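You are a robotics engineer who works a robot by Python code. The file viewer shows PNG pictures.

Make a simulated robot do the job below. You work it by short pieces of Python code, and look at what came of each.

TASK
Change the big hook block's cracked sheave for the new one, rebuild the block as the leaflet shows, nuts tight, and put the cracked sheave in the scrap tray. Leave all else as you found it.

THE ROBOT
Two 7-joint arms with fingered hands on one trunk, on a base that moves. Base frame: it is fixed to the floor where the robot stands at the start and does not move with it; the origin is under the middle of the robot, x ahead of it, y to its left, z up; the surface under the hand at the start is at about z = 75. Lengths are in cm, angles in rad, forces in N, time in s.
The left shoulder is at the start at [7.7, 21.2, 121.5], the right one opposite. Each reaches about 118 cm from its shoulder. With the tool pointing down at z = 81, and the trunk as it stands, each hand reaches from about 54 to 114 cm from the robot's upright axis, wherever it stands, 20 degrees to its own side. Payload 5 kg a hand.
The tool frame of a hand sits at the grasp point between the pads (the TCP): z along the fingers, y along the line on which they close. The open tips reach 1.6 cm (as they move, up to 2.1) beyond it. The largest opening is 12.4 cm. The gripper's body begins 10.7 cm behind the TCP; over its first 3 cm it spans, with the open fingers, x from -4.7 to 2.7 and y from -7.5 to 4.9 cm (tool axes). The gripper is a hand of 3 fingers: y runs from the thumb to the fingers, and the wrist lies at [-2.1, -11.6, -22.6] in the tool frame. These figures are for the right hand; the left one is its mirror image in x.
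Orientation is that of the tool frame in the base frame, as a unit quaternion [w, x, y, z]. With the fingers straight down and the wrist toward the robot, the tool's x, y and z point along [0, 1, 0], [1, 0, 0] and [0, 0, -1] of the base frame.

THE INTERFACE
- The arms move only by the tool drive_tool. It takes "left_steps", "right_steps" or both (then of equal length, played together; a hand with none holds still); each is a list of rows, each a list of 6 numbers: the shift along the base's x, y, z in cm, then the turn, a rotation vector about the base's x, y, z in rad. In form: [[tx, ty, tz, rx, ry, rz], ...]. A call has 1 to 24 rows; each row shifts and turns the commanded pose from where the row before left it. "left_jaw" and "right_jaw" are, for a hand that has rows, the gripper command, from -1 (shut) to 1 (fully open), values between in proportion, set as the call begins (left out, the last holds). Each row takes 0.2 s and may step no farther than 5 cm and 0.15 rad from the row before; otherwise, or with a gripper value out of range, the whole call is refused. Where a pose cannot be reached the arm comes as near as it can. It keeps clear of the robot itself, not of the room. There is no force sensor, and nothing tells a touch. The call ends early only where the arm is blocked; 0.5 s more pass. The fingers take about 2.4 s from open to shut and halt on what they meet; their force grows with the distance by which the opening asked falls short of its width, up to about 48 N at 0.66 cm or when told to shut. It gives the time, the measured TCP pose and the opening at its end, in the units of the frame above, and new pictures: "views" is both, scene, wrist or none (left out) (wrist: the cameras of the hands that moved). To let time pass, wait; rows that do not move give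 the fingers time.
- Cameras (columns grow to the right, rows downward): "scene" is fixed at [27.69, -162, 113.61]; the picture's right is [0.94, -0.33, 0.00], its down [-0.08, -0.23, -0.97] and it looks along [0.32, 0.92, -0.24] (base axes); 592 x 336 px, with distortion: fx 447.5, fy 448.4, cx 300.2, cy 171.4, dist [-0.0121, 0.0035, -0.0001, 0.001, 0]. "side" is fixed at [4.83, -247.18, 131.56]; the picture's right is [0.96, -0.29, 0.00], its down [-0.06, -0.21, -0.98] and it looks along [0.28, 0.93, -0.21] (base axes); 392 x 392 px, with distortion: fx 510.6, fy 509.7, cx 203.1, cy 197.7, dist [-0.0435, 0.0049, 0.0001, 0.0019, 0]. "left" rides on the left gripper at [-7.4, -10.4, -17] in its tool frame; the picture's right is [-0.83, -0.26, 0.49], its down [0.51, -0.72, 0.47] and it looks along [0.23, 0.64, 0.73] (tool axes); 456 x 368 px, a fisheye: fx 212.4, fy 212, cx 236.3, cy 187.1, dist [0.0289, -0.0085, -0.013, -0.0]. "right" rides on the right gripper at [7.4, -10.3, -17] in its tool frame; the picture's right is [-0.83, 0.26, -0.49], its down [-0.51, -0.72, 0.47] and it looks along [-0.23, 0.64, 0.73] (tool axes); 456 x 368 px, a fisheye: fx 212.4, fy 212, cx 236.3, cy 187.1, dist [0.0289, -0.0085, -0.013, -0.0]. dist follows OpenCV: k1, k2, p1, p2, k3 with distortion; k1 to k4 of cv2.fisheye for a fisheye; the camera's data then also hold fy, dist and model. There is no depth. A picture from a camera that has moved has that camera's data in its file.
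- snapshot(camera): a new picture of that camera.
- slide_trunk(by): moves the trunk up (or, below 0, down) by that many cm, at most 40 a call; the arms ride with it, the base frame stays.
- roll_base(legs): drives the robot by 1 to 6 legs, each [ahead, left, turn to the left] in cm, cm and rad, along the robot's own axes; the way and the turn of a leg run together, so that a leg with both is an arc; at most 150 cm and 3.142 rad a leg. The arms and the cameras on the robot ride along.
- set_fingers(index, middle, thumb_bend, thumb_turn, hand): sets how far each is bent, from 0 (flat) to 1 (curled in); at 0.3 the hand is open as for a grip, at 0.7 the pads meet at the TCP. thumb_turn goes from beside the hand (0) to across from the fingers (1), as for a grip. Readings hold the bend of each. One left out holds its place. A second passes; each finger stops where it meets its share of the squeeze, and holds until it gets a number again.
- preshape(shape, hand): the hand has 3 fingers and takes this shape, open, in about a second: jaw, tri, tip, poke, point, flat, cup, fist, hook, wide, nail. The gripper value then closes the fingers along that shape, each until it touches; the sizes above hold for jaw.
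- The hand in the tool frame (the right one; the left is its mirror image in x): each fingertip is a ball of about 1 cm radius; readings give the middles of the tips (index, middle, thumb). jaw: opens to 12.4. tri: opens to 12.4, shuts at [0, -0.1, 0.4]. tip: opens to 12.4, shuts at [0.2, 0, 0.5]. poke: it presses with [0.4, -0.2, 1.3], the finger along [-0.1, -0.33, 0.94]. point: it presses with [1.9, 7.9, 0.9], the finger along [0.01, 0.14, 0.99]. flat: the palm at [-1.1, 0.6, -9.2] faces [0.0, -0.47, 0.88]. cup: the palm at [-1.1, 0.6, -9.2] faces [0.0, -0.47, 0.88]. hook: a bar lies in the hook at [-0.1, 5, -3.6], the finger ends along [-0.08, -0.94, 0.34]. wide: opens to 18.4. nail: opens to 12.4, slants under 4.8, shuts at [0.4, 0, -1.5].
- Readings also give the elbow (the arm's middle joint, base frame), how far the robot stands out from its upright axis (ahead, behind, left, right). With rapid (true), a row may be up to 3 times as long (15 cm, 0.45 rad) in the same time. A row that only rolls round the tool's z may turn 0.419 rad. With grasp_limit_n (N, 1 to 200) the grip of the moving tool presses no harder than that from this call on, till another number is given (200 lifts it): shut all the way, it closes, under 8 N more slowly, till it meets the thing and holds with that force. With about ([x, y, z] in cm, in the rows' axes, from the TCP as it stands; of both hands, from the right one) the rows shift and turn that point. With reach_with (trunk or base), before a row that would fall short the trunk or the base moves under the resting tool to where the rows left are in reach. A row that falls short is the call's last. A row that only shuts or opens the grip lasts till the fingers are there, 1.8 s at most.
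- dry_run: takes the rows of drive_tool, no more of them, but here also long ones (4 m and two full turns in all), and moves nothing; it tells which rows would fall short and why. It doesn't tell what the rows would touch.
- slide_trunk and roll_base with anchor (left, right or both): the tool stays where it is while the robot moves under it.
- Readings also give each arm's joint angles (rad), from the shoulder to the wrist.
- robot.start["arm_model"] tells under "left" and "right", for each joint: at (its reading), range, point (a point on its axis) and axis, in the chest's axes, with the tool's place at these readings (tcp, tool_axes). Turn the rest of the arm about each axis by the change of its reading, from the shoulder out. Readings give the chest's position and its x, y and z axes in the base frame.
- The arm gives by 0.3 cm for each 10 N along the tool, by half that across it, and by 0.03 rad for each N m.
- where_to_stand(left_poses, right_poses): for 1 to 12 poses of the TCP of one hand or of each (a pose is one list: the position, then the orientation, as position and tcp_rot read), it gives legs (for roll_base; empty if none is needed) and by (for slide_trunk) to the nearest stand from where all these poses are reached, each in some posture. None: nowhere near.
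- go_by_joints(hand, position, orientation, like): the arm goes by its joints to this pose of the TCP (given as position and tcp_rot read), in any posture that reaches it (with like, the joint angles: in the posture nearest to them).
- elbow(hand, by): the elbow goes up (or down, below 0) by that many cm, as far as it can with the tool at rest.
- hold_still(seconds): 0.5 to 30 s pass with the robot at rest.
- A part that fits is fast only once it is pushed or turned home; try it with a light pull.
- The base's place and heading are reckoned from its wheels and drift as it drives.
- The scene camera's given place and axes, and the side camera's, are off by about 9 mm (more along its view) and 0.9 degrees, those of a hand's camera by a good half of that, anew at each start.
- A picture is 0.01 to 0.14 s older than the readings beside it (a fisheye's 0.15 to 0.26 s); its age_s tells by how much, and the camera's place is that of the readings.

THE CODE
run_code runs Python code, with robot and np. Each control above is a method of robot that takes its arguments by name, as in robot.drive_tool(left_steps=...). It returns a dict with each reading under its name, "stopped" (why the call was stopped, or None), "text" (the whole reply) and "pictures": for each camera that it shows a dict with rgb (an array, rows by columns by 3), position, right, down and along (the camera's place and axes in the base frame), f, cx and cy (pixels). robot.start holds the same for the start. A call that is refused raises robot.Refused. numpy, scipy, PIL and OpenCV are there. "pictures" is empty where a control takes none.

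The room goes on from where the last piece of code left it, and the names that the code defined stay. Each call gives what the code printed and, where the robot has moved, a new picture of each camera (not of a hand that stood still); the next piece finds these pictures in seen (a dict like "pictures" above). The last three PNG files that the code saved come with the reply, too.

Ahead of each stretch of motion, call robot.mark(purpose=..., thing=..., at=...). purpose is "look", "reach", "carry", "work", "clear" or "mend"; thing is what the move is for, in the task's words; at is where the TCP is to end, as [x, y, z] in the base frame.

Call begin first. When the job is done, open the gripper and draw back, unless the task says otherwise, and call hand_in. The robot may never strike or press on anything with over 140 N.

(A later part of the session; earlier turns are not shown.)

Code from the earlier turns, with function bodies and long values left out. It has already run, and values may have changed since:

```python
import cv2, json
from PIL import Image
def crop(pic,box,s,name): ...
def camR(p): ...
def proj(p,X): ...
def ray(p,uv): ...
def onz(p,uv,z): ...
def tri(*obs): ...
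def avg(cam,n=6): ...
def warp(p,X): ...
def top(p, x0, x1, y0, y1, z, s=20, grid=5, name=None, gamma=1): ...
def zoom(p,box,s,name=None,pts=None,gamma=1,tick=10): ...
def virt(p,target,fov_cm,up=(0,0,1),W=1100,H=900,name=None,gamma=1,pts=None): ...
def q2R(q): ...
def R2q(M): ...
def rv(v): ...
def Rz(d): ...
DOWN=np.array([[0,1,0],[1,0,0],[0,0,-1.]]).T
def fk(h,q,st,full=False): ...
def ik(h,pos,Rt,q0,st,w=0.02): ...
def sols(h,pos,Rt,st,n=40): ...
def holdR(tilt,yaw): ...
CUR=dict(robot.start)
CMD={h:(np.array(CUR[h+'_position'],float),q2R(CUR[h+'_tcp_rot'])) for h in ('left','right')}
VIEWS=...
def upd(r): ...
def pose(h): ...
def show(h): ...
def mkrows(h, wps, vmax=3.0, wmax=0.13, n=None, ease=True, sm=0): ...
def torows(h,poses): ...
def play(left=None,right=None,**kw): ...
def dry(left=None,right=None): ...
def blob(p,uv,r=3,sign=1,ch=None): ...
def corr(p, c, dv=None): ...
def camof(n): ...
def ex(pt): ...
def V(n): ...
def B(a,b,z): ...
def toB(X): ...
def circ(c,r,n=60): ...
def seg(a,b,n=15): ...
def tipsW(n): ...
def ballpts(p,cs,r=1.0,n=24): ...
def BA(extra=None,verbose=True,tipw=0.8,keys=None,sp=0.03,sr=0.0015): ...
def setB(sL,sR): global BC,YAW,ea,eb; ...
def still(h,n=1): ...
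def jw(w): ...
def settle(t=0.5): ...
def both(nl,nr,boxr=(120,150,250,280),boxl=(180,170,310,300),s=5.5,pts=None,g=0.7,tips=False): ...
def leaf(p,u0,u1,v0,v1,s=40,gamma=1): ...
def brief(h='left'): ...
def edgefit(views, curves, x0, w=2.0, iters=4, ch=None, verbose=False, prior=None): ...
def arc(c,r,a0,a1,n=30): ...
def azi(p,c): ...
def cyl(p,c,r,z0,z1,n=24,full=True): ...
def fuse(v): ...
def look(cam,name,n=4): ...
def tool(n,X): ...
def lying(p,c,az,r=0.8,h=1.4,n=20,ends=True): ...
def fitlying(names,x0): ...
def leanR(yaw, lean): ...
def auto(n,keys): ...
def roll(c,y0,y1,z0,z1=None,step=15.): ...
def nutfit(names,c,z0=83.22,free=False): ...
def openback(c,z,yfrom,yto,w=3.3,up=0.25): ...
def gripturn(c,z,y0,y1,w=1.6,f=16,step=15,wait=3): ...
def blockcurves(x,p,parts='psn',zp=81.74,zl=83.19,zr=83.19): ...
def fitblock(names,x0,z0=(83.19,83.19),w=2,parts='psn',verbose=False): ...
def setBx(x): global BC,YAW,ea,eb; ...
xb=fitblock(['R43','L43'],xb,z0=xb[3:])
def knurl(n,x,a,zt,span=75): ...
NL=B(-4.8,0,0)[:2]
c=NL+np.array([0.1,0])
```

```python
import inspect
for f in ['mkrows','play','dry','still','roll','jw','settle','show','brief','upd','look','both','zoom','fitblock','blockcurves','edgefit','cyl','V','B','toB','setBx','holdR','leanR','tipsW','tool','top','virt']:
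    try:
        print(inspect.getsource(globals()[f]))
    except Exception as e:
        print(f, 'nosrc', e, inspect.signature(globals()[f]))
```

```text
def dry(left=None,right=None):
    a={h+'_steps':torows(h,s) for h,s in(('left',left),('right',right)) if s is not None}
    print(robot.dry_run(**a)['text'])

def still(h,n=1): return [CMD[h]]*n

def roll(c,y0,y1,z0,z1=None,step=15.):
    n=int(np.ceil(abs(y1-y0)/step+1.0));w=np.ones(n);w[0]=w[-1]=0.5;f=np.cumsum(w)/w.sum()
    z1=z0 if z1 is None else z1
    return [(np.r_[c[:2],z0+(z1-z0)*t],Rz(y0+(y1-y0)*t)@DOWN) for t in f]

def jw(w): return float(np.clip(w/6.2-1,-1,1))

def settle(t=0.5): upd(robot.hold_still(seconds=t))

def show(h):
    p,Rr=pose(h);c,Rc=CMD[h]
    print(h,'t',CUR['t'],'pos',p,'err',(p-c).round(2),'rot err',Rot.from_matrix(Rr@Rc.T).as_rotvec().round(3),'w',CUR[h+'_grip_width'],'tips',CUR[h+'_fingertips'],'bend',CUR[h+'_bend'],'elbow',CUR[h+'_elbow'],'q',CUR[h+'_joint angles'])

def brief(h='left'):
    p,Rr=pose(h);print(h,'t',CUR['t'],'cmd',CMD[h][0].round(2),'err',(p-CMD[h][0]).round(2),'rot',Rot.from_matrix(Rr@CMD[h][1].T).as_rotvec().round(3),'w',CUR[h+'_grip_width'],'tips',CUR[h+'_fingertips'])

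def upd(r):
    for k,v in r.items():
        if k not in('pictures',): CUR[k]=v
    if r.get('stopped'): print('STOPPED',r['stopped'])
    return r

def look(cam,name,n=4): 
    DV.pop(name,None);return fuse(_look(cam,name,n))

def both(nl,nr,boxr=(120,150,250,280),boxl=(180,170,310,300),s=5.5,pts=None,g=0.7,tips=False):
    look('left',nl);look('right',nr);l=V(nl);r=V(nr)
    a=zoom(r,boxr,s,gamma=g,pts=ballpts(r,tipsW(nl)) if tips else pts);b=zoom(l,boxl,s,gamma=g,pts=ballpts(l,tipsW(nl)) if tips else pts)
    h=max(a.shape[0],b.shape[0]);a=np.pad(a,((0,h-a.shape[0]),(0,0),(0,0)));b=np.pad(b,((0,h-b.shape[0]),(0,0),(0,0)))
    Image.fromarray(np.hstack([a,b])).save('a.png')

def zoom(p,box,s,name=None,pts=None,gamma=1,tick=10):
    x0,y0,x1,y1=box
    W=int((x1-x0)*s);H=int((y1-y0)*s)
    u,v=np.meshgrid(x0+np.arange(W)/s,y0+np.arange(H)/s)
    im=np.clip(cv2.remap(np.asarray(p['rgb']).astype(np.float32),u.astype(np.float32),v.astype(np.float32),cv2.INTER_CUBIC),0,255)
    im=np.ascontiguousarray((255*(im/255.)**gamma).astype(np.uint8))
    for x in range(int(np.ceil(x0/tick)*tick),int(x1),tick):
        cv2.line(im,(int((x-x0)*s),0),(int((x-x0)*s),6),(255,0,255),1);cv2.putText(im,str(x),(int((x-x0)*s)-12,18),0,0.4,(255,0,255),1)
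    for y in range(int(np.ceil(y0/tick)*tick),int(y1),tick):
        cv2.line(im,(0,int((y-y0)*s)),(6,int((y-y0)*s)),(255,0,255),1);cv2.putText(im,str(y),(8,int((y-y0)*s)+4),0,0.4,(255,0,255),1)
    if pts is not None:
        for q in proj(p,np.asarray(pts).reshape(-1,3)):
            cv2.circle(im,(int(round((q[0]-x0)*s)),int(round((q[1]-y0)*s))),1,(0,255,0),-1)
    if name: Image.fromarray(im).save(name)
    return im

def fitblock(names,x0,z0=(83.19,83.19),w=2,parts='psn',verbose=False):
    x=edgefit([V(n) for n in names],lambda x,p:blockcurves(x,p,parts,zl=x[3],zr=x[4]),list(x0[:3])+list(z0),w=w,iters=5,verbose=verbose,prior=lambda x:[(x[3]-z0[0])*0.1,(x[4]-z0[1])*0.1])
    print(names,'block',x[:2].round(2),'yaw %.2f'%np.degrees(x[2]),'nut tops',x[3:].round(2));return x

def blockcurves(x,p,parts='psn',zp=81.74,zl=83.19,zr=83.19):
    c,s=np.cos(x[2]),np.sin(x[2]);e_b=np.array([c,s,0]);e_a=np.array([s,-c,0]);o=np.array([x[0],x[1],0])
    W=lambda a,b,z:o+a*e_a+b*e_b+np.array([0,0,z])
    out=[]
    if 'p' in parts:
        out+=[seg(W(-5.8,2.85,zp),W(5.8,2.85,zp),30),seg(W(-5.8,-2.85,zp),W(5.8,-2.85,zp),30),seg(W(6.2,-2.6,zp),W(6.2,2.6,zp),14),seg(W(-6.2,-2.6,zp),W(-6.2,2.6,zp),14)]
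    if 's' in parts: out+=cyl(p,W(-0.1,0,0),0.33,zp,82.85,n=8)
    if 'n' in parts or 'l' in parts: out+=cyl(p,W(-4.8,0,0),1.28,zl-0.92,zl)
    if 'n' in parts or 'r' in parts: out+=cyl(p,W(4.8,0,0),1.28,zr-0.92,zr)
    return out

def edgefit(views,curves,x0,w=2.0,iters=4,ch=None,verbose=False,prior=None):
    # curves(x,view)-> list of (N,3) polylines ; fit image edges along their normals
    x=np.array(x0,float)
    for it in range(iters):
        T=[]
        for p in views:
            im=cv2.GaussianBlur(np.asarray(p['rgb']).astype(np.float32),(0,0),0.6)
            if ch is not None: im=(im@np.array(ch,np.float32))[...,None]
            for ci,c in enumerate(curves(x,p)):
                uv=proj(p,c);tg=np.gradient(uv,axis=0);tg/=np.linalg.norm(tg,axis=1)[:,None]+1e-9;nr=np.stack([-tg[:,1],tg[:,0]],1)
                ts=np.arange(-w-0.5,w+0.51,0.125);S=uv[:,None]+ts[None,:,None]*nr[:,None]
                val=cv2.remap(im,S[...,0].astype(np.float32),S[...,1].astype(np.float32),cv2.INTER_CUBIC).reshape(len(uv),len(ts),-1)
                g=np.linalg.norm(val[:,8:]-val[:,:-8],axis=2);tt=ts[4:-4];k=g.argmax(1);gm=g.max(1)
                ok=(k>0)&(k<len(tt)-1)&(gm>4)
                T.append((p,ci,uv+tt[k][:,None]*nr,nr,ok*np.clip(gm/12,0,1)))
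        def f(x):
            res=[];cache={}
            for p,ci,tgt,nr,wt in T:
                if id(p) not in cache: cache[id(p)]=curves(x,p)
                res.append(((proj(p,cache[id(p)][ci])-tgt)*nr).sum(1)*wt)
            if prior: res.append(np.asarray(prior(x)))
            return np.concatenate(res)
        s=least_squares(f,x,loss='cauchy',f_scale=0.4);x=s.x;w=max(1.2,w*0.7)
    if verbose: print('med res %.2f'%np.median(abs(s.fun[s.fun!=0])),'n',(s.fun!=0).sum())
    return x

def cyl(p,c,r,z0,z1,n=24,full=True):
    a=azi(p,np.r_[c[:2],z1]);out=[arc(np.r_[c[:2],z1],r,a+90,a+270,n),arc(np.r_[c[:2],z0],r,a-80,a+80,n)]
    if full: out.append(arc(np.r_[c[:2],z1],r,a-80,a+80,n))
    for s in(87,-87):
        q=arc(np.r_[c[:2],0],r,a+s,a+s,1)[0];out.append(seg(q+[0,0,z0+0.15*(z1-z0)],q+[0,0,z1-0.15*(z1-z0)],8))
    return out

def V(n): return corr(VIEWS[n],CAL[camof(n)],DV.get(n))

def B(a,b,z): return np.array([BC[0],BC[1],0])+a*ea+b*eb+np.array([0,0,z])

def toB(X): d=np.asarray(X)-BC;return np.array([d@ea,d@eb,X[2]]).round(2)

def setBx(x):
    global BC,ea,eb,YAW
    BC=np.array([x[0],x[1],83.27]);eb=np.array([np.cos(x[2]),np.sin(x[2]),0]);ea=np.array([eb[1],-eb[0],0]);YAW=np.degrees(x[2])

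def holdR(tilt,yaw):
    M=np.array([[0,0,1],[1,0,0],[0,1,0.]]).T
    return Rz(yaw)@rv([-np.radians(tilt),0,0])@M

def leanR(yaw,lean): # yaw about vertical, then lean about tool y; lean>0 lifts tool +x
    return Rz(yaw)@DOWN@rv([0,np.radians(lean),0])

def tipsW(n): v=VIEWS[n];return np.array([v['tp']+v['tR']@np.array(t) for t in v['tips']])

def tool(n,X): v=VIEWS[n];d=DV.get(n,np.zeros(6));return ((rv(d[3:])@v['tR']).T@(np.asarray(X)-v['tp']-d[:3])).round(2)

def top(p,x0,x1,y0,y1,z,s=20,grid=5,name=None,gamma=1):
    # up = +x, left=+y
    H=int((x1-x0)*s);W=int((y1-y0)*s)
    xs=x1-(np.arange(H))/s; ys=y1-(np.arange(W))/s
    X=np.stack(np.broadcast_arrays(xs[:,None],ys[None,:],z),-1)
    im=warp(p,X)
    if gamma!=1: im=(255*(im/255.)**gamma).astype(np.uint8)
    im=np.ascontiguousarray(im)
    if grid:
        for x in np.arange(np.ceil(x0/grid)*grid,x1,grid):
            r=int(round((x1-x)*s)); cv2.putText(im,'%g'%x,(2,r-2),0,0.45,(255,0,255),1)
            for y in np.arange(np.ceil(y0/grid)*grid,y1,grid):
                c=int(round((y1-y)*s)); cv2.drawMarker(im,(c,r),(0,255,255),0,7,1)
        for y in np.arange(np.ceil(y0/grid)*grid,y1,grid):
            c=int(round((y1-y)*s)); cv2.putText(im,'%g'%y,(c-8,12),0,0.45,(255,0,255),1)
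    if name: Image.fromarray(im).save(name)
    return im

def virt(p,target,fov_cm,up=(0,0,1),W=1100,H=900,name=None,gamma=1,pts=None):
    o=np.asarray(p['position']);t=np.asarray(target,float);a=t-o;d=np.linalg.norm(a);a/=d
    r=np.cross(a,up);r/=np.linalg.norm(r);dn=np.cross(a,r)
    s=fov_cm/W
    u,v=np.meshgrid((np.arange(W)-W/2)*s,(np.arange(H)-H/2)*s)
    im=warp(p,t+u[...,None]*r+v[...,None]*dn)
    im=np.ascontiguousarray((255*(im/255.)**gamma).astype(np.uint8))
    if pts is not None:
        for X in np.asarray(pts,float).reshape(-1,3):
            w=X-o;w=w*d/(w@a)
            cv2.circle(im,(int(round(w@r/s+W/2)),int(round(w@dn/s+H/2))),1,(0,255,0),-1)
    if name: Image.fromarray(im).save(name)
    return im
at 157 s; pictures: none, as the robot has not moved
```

```python
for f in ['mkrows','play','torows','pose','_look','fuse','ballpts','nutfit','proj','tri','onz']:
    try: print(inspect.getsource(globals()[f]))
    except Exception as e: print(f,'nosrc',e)
both('L49','R49')
show('left');show('right')
look('scene','S49');zoom(V('S49'),(0,0,592,336),2,'b.png')
print(xb,NL)
```

```text
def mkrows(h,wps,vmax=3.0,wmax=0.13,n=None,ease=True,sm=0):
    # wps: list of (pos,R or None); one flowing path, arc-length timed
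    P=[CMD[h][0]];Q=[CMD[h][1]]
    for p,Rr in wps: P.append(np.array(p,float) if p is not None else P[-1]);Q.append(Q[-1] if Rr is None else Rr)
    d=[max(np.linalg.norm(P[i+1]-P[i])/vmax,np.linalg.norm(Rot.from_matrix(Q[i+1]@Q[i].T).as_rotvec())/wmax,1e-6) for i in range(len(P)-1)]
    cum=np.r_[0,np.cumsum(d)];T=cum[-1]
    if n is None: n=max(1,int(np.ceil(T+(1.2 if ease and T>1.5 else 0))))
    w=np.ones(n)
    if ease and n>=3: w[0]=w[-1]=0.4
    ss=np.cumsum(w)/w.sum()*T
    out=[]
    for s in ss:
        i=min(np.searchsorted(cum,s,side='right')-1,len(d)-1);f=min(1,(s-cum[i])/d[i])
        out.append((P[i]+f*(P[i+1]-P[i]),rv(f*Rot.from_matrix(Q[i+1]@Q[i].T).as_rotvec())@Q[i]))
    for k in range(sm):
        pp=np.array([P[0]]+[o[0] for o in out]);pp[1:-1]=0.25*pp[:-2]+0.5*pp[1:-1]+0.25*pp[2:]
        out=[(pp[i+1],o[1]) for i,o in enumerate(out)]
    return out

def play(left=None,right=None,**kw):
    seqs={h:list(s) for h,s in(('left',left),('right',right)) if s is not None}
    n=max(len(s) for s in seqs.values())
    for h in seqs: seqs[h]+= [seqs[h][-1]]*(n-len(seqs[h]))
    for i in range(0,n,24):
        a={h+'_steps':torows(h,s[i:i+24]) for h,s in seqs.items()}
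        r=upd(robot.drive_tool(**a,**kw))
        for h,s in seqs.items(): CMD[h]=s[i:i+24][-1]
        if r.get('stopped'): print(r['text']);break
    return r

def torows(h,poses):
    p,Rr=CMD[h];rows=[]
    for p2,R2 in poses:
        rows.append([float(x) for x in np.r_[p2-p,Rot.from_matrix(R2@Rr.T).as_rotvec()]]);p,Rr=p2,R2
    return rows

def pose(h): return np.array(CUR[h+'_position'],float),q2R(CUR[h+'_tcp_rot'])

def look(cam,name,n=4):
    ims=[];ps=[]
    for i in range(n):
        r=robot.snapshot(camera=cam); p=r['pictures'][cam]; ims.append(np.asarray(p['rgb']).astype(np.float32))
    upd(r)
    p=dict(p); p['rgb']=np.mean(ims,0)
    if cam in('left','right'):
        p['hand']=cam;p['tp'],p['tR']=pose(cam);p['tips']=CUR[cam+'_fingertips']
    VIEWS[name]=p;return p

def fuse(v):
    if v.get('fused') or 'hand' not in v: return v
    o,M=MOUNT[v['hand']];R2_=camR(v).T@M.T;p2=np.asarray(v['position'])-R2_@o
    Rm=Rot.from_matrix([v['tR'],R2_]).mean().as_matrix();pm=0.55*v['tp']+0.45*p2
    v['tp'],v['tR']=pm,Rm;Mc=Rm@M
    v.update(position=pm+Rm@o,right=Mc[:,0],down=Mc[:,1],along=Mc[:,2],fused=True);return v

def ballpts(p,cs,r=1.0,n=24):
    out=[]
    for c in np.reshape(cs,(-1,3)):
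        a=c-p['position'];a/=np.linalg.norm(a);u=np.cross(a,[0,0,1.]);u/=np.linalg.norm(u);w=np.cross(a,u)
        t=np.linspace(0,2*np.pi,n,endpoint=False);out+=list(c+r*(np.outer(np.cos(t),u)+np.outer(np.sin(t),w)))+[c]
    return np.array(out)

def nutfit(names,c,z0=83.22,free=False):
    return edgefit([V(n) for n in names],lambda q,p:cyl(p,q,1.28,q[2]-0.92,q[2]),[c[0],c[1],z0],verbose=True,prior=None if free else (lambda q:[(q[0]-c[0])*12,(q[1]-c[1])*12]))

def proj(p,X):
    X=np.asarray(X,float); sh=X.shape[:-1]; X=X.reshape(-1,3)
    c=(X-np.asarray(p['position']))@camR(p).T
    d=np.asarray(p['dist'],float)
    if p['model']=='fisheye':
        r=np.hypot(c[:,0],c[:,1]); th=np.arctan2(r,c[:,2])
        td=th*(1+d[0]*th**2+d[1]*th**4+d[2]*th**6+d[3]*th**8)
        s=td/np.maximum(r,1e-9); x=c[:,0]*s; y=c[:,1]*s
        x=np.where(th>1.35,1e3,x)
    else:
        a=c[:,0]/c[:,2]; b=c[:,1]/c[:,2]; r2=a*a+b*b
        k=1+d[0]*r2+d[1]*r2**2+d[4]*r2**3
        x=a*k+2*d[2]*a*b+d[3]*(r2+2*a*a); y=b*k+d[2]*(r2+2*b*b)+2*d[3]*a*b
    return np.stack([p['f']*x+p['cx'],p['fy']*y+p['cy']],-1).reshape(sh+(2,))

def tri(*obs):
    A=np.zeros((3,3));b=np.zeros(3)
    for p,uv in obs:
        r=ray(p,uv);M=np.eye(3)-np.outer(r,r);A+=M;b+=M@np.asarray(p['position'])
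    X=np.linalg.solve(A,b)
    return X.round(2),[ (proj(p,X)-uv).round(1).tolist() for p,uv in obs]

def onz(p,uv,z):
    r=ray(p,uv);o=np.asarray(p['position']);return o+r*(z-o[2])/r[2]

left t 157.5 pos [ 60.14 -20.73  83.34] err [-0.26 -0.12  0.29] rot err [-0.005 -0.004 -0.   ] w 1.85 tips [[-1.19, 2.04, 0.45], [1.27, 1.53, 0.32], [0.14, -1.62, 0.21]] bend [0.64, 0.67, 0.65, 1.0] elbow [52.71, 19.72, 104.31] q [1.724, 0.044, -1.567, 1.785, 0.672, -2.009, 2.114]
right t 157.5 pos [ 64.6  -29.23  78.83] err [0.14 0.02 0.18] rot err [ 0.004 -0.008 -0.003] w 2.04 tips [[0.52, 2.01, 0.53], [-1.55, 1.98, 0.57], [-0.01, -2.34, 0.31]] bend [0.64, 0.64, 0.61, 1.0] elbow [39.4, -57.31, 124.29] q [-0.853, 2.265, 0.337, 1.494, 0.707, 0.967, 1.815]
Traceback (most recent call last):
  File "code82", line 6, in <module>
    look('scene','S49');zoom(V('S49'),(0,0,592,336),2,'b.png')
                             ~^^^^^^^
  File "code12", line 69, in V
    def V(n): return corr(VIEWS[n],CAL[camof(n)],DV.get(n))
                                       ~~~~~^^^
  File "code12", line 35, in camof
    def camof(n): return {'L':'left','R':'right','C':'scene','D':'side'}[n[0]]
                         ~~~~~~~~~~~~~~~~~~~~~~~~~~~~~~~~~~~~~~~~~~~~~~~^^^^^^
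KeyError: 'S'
at 157 s; pictures: a.png
```

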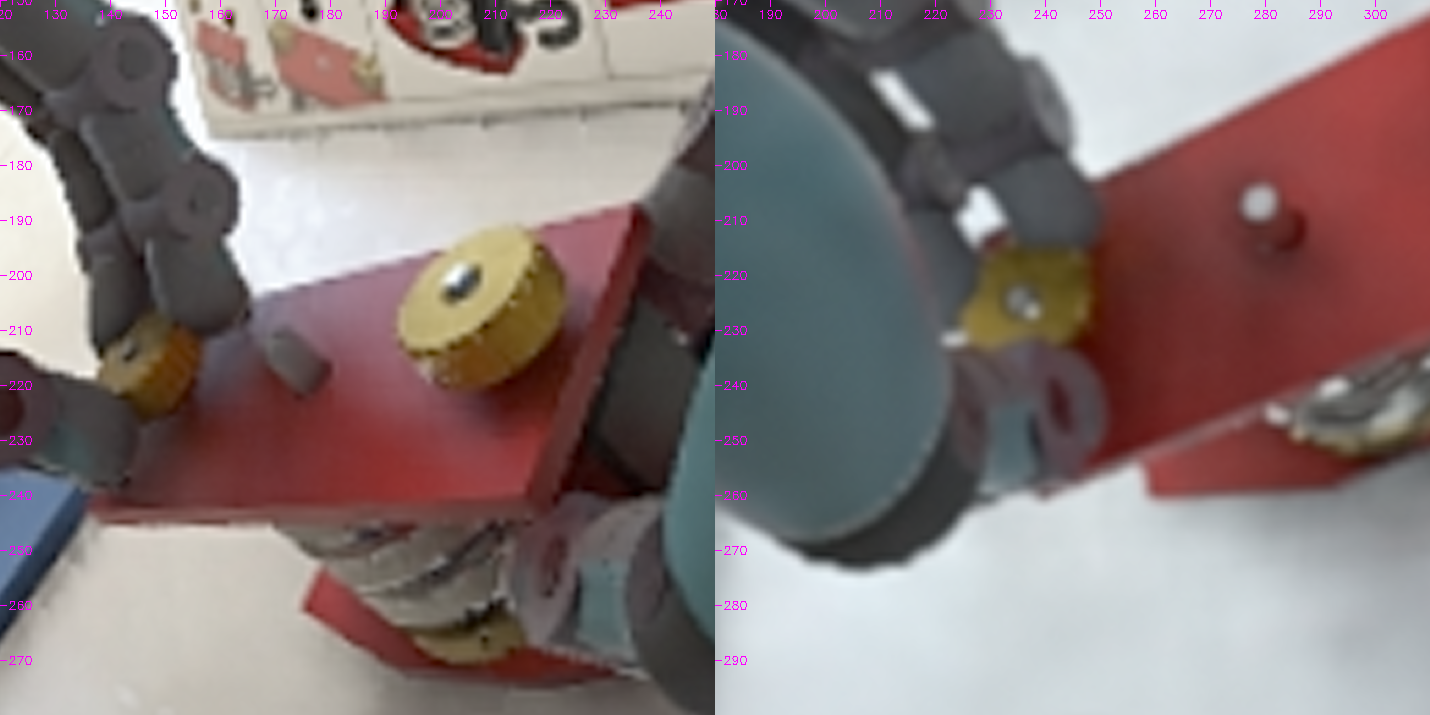

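```python
robot.mark(purpose='work',thing='left nut',at=[60.3,-20.6,86])
c=CMD['left'][0].copy()
play(left=[(np.r_[c[:2],83.3],CMD['left'][1])]*3,left_jaw=jw(3.3))
play(left=mkrows('left',[(np.r_[60.25,-20.62,86],None)],n=3))
settle(0.5)
both('L50','R50')
x=fitblock(['L50','R50'],xb,z0=xb[3:],verbose=True)
print(xb);show('left')
```

```text
med res 0.33 n 490
['L50', 'R50'] block [ 62.42 -24.97] yaw 25.31 nut tops [83.29 83.17]
[ 62.37180159 -24.94501656   0.44516804  83.31538024  83.25183052]
left t 160.2 pos [ 60.19 -20.56  85.95] err [-0.06  0.06 -0.05] rot err [-0.002  0.001  0.003] w 3.45 tips [[-1.14, 2.7, 0.41], [1.22, 2.7, 0.54], [-0.05, -2.66, 0.36]] bend [0.59, 0.59, 0.59, 1.0] elbow [54.45, 19.2, 110.66] q [1.874, 0.037, -1.644, 1.799, 0.843, -1.957, 2.206]
at 160 s; pictures: scene, left, side, a.png
```

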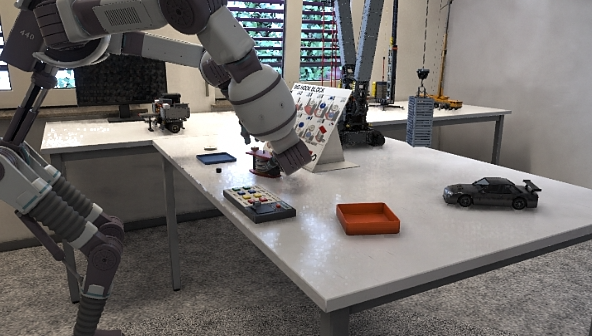

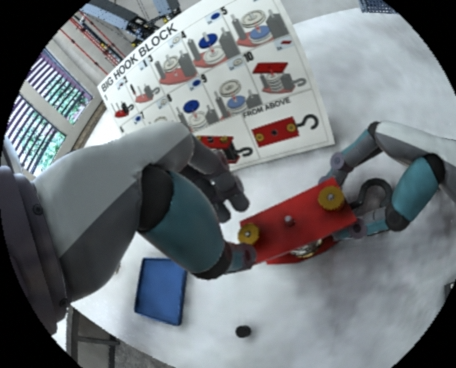

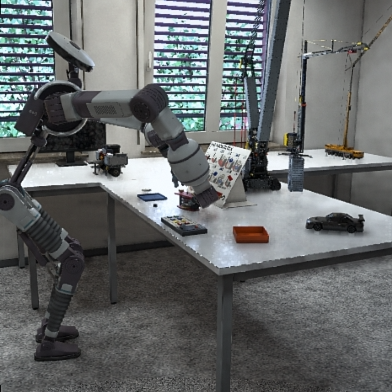

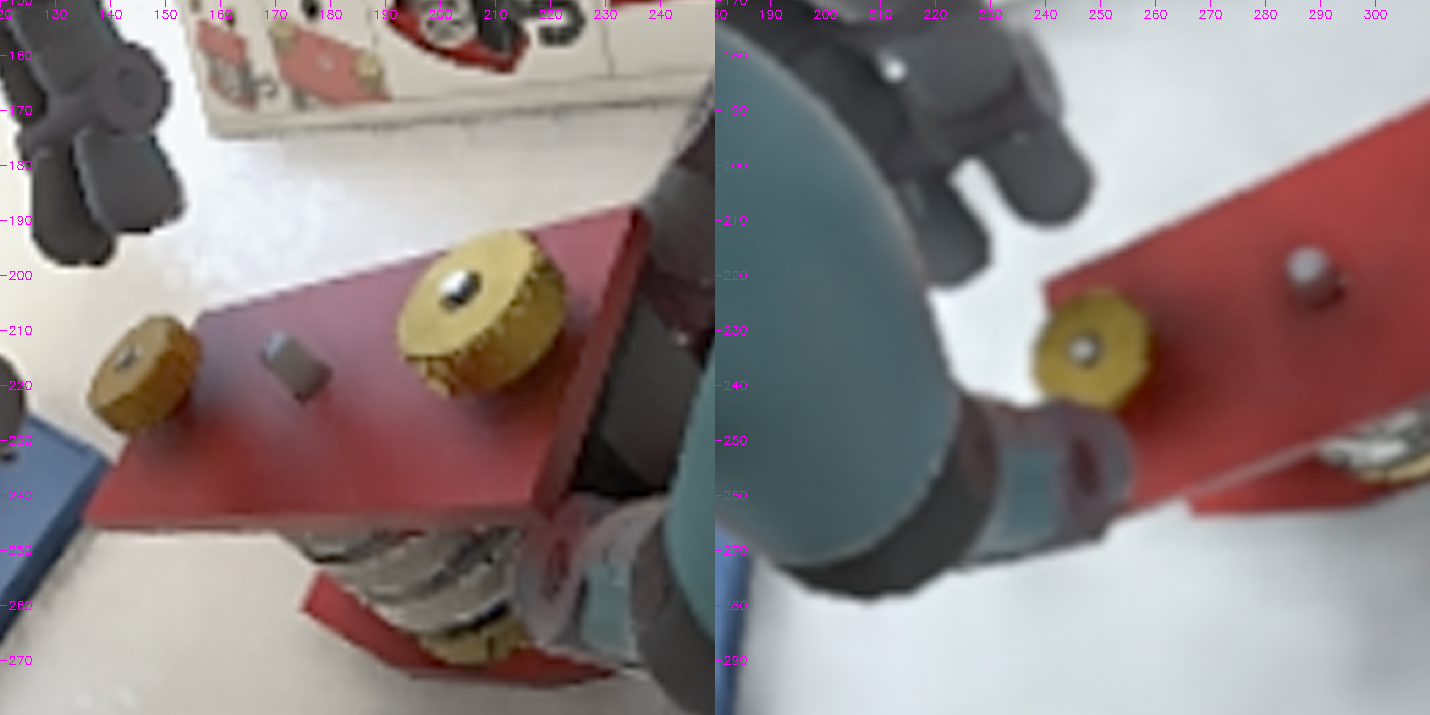

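```python
xb=x;setBx(xb)
print([k for k in VIEWS if k[0]=='R'])
names=[k for k in VIEWS if k[0]=='R'][-12:]
ims=[]
for n in names:
    v=V(n)
    try:
        xx=edgefit([v],lambda x,p:blockcurves(x,p,'psr',zl=83.2,zr=83.19),list(xb[:3]),w=3,iters=5)
    except Exception as e: xx=xb[:3]
    c,s=np.cos(xx[2]),np.sin(xx[2]);nl=np.array([xx[0],xx[1],0])-4.8*np.array([s,-c,0])
    im=virt(v,nl+[0,0,82.8],5,W=330,H=300,gamma=0.6);cv2.putText(im,n,(5,20),0,0.6,(255,0,255),2);ims.append(im)
    print(n,xx[:2].round(2),np.degrees(xx[2]).round(1))
Image.fromarray(np.vstack([np.hstack(ims[i:i+4]) for i in(0,4,8)])).save('a.png')
```

```text
['R0', 'R1', 'R2', 'R3', 'R4', 'R5', 'R6', 'R7', 'R8', 'R9', 'R10', 'R11', 'R12', 'R13', 'R14', 'R15', 'R16', 'R17', 'R18', 'R19', 'R20', 'R21', 'R22', 'R23', 'R24', 'R25', 'R26_0', 'R26_1', 'R26_2', 'R27', 'R28', 'R29', 'R30', 'R31', 'R32', 'R33', 'R34', 'R35', 'R36', 'R37', 'R38', 'R39', 'R40', 'R41', 'R42', 'R43', 'R44', 'R45', 'R46', 'R47', 'R48', 'R49', 'R50']
R39 [ 62.35 -24.77] 24.5
R40 [ 62.22 -24.86] 25.1
R41 [ 62.48 -24.83] 23.8
R42 [ 62.45 -24.93] 24.6
R43 [ 62.39 -24.87] 25.4
R44 [ 62.13 -24.84] 27.6
R45 [ 62.12 -24.81] 27.6
R46 [ 62.09 -24.82] 27.9
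R47 [ 62.23 -25.19] 27.6
R48 [ 62.51 -24.78] 25.1
R49 [ 62.5  -24.78] 25.1
R50 [ 62.42 -24.99] 25.7
at 160 s; pictures: a.png
```

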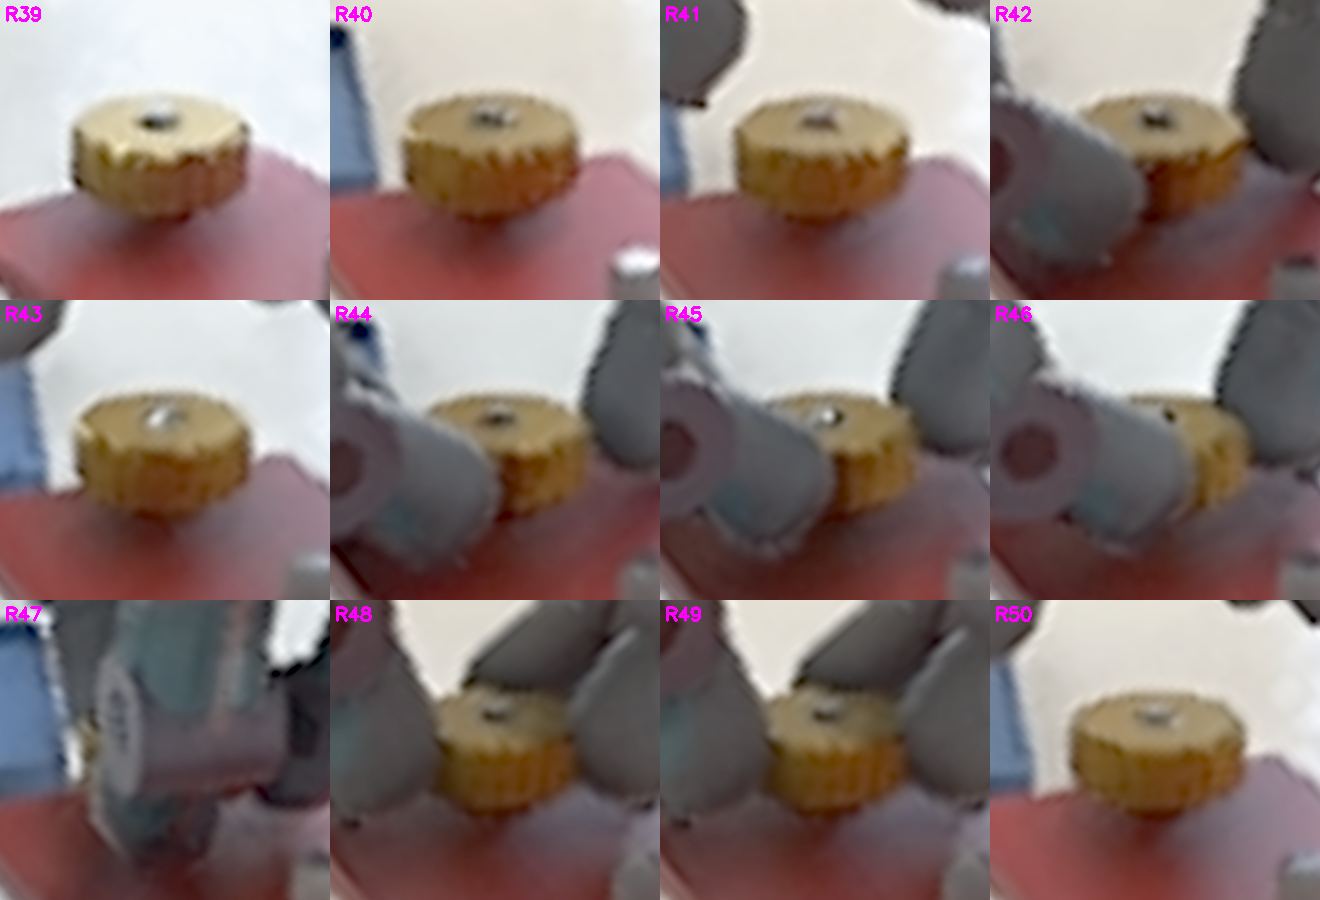

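```python
ims=[]
for n in ['L44','L45','L46','L47','L48','L49']:
    v=V(n);R_=v['tR'];yaw=np.degrees(np.arctan2(R_[1,1],R_[0,1]))
    c=v['tp']+R_@np.array([0,0.1,0.2])
    im=virt(v,c,5,up=-np.asarray(v['down']),W=440,H=440,gamma=0.6);cv2.putText(im,n+' %.0f'%yaw,(5,20),0,0.6,(255,0,255),2);ims.append(im)
Image.fromarray(np.vstack([np.hstack(ims[i:i+3]) for i in(0,3)])).save('a.png')
ims=[]
for n in ['R39','R41','R43','R50']:
    im=virt(V(n),B(4.8,0,82.8),4.5,W=600,H=480,gamma=0.7);ims.append(im)
Image.fromarray(np.vstack([np.hstack(ims[i:i+2]) for i in(0,2)])).save('b.png')
```

```text
at 160 s; pictures: a.png, b.png
```

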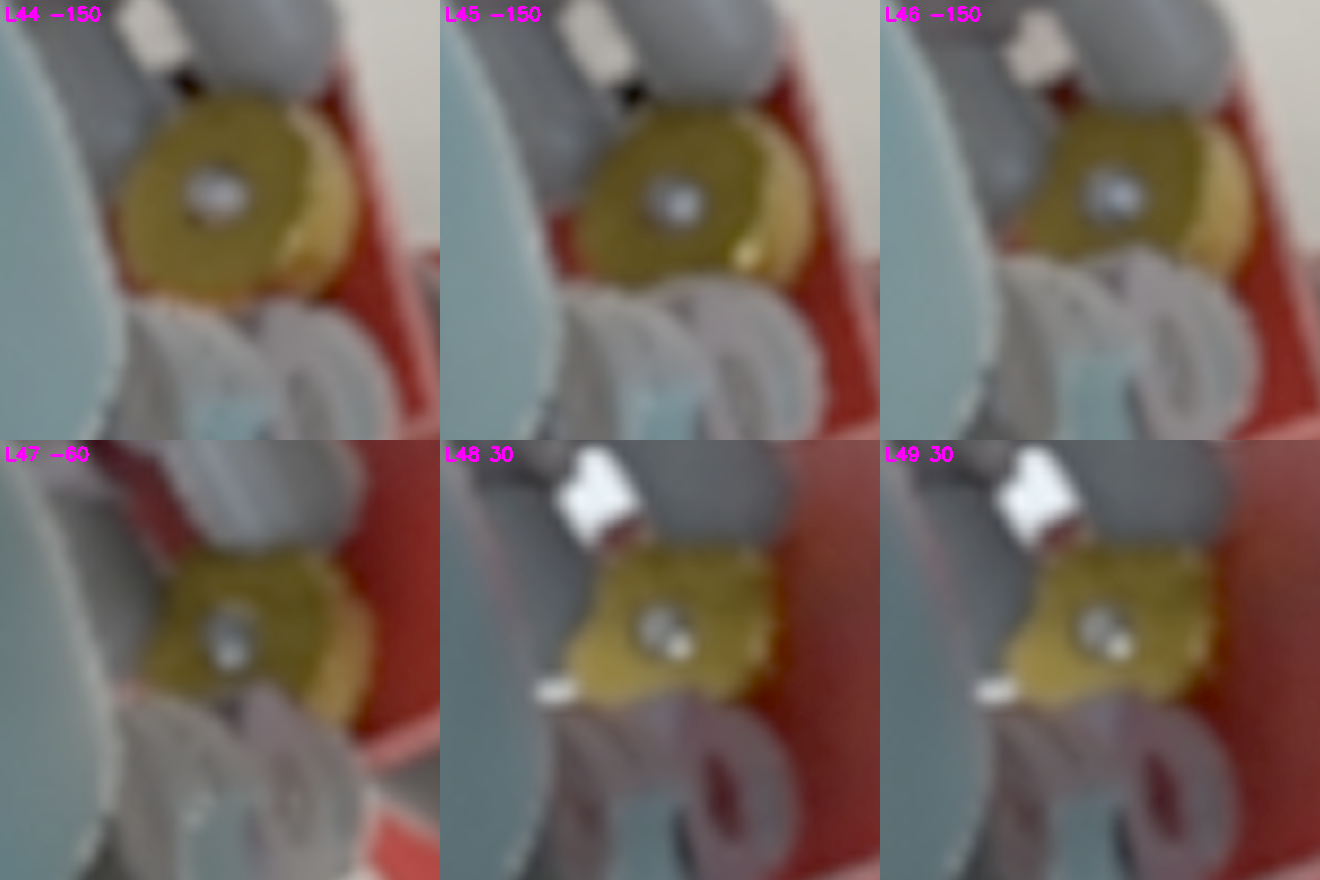

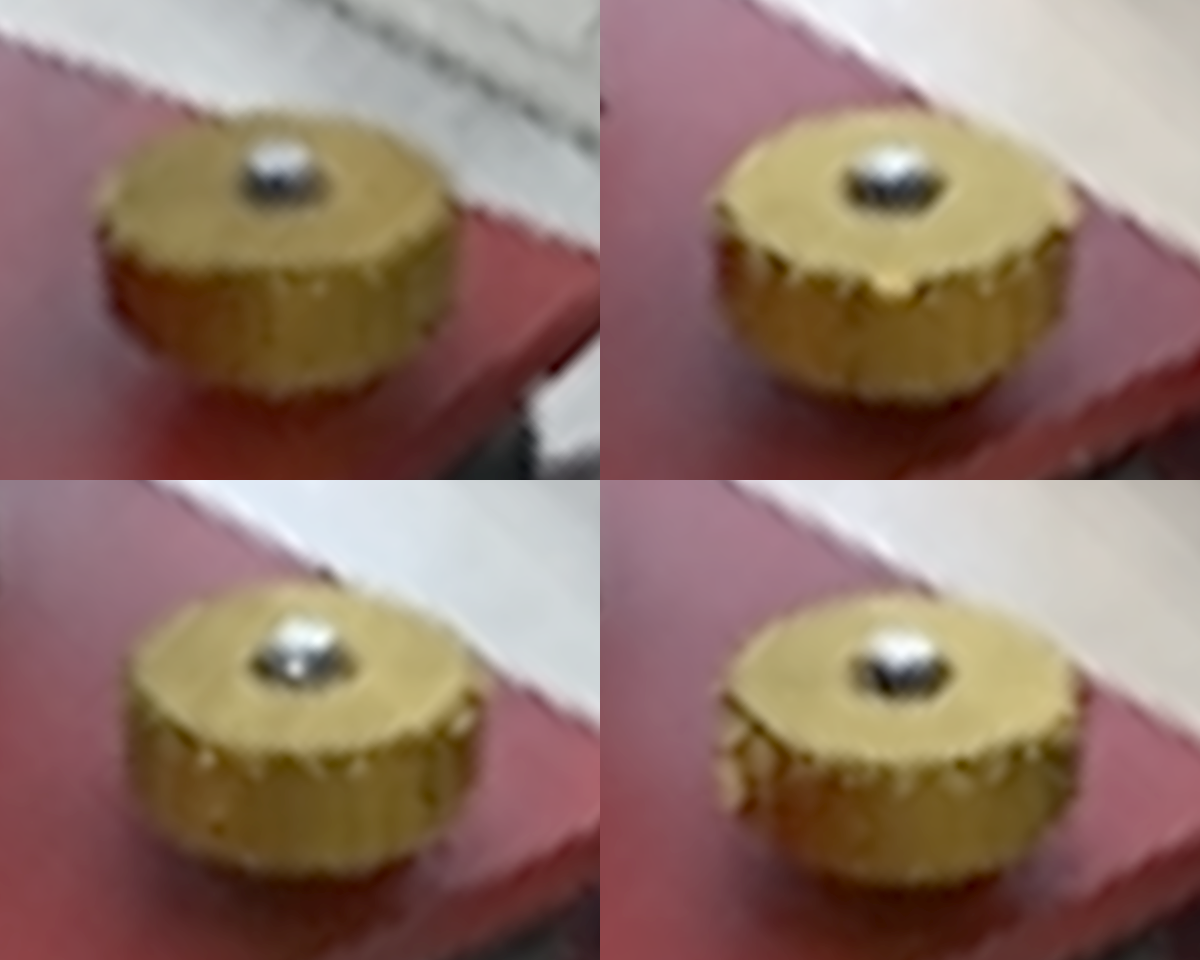

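```python
def rollc(c,y0,y1,z0,z1=None,step=15.,off=(0,0.1,0)):
    return [(p-R_@np.array(off),R_) for p,R_ in roll(c,y0,y1,z0,z1,step)]
NL=B(-4.8,0,0)[:2];print(NL)
robot.mark(purpose='work',thing='left nut',at=[NL[0],NL[1],84.0])
c=CMD['left'][0]
play(left=roll(c,30,-150,c[2],step=20)+still('left',0))
R_=Rz(-150)@DOWN
play(left=mkrows('left',[(np.r_[NL,83.42]-R_@np.array([0,0.1,0]),R_)],n=4))
play(left=still('left',3),left_jaw=-1,grasp_limit_n=7)
brief()
both('L51','R51')
```

```text
[ 60.36660714 -20.62833991]
left t 165.6 cmd [ 60.45 -20.58  83.42] err [-0.08 -0.03 -0.01] rot [-0.004  0.    -0.   ] w 1.71 tips [[-1.21, 1.74, 0.46], [1.23, 1.74, 0.55], [0.04, -2.14, 0.37]]
at 166 s; pictures: scene, left, side, a.png
```

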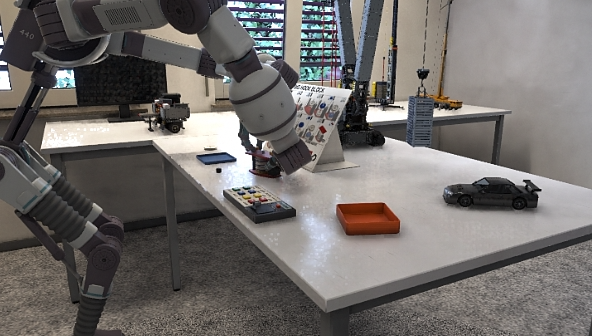

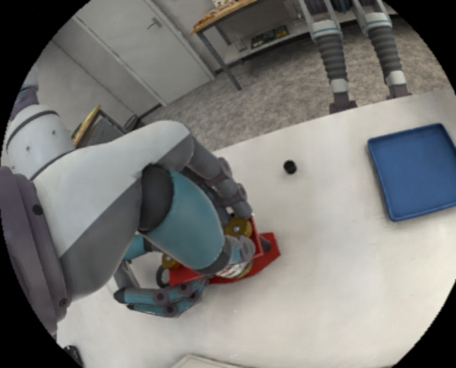

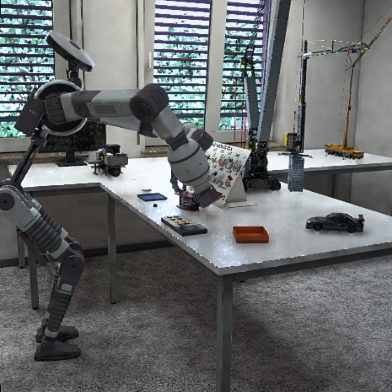

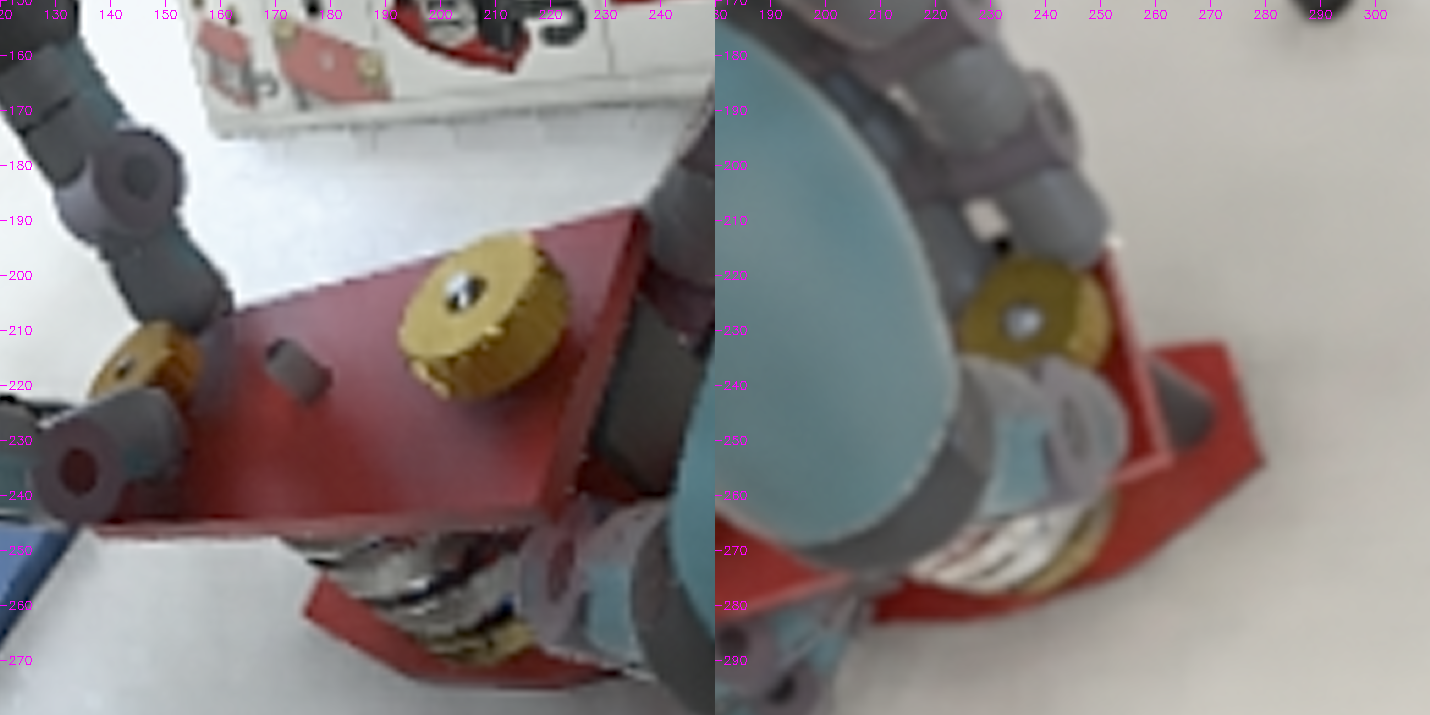

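```python
st=rollc(NL,-150,30,83.42,83.55)
p,R_=st[-1]
play(left=st+[(p+[0,0,0.25],R_),(p+[0,0,0.55],R_)])
settle(0.5);brief();brief('right')
both('L52','R52')
x=fitblock(['L52','R52'],xb,z0=xb[3:],parts='psr',verbose=True)
```

```text
left t 169.6 cmd [ 60.28 -20.68  84.1 ] err [-0.09  0.01 -0.12] rot [0.001 0.002 0.004] w 1.6 tips [[-1.29, 1.74, 0.56], [1.14, 1.52, 0.5], [0.05, -2.11, 0.37]]
right t 169.6 cmd [ 64.46 -29.25  78.65] err [ 0.26 -0.02  0.11] rot [ 0.005  0.004 -0.005] w 1.94 tips [[0.77, 1.97, 0.51], [-1.61, 1.98, 0.53], [-0.08, -2.31, 0.25]]
med res 0.36 n 299
['L52', 'R52'] block [ 62.46 -25.09] yaw 25.44 nut tops [83.29 83.25]
at 170 s; pictures: scene, left, side, a.png
```

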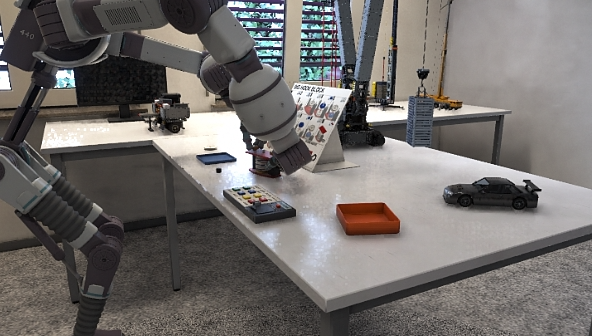

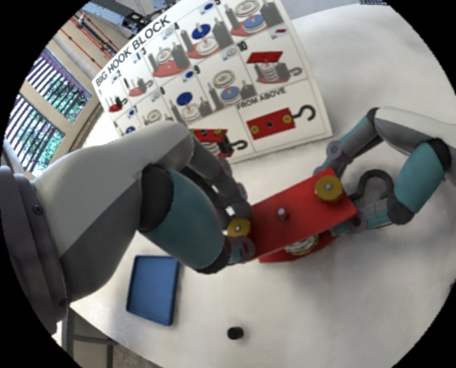

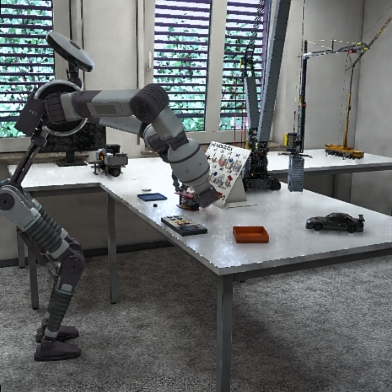

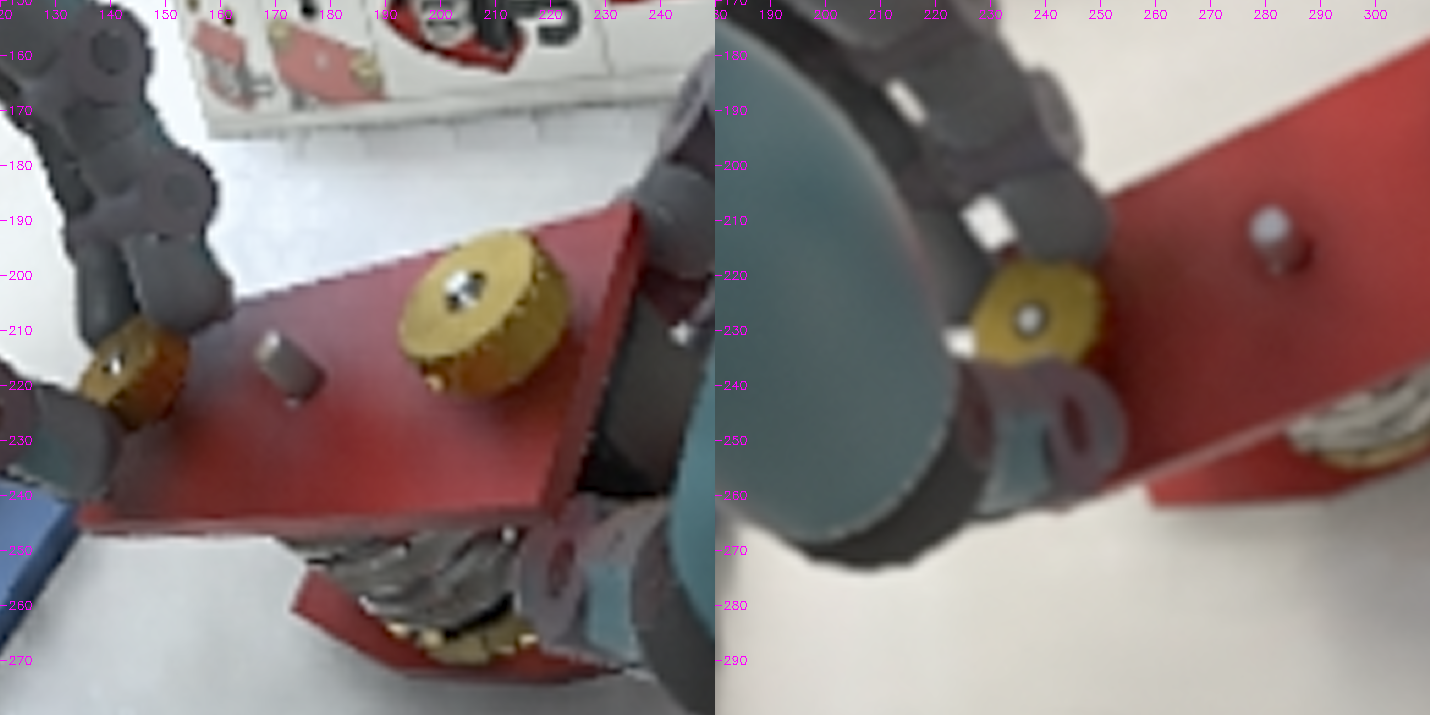

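```python
am=robot.start['arm_model']['left']
print({k:(v if k!='joints' else None) for k,v in am.items()} if isinstance(am,dict) else am)
try:
    for j in am['joints']: print(j)
except Exception as e: print(e)
print(CUR['left_joint angles'])
c=CMD['left'][0]
dry(left=roll(c,30,110,c[2],step=10))
dry(left=roll(c,30,-230,c[2],step=13))
print(V('R52')['position'],V('L52')['position'])
```

```text
{'at': [1.15349, 0.1597, -0.64647, 1.97362, 0.13387, -1.87571, 0.69324], 'range': [[-1.15192, 2.96706], [-0.40143, 2.56563], [-2.56563, 2.56563], [0.03491, 2.51327], [-2.86234, 2.86234], [-2.00713, 2.00713], [-3.00197, 3.00197]], 'point': [[2.0, 12.79, 0.0], [2.0, 21.17, 0.0], [14.95, 23.45, -5.74], [46.65, 26.64, -16.66], [50.56, 17.72, -5.82], [51.29, -0.58, 17.98], [56.31, -0.58, 15.75]], 'axis': [[0.0, -1.0, 0.0], [0.4054, 0.0, 0.9142], [-0.9025, -0.159, 0.4002], [-0.1281, -0.7881, -0.6021], [-0.0244, 0.6094, -0.7925], [-0.2593, -0.7694, -0.5837], [-0.9136, -0.0005, 0.4065]], 'slides': [False, False, False, False, False, False, False], 'tcp': [72.35, -2.7, 3.88], 'tool_axes': [[-0.0006, 1.0, -0.0001], [0.8745, 0.0006, 0.485], [0.485, 0.0002, -0.8745]]}
'joints'
[1.808, 0.038, -1.627, 1.784, 0.77, -1.97, 2.176]
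left hand would fall short: row 8, 9 (row 8: joint 2, 7 at its end (1 is at the shoulder); short by 0.2 cm and 0.175 rad; another posture of the arm reaches the last pose; with reach_with the robot looks for a place from which the rows are in reach)
left fingertips at the last pose, as now bent (base frame): [[60.9, -18.6, 83.6], [58.6, -19.6, 83.6], [61.0, -22.7, 83.7]]
every row is in reach
left fingertips at the last pose, as now bent (base frame): [[60.2, -18.5, 83.6], [58.3, -20.2, 83.6], [61.6, -22.3, 83.7]]
[ 60.76686138 -44.35508226  92.23716783] [ 55.00401963 -31.98916683 100.87615991]
at 170 s; pictures: scene, side
```

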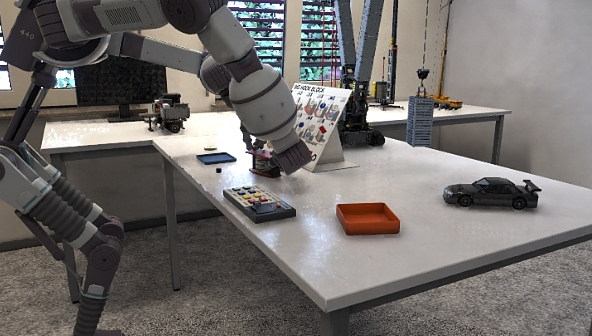

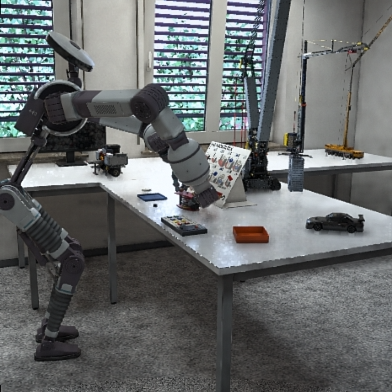

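```python
p,R_=CMD['left']
play(left=[(np.r_[p[:2],83.6],R_)]*2)
play(left=[(np.r_[p[:2],83.6],R_)]*2,left_jaw=jw(3.3))
play(left=mkrows('left',[(np.r_[p[:2],86],None)],n=3))
settle(0.5)
both('L53','R53')
x=fitblock(['L53','R53'],xb,z0=xb[3:],verbose=True)
def nutcmp(names,a=-4.8,parts='psr'):
    ims=[]
    for n in names:
        v=V(n);xx=edgefit([v],lambda x,p:blockcurves(x,p,parts,zl=83.2,zr=83.19),list(xb[:3]),w=3,iters=5)
        c,s=np.cos(xx[2]),np.sin(xx[2]);nl=np.array([xx[0],xx[1],0])+a*np.array([s,-c,0])
        q=edgefit([v],lambda q,p:cyl(p,q,1.28,q[2]-0.92,q[2]),[nl[0],nl[1],83.3],prior=lambda q:[(q[0]-nl[0])*60,(q[1]-nl[1])*60])
        im=virt(v,nl+[0,0,82.8],5,W=330,H=300,gamma=0.6);cv2.putText(im,n+' %.2f'%q[2],(5,20),0,0.6,(255,0,255),2);ims.append(im)
    Image.fromarray(np.hstack(ims)).save('b.png')
nutcmp(['R39','R43','R50','R53'])
```

```text
med res 0.38 n 443
['L53', 'R53'] block [ 62.19 -25.03] yaw 26.97 nut tops [83.39 83.21]
at 174 s; pictures: scene, left, side, a.png, b.png
```

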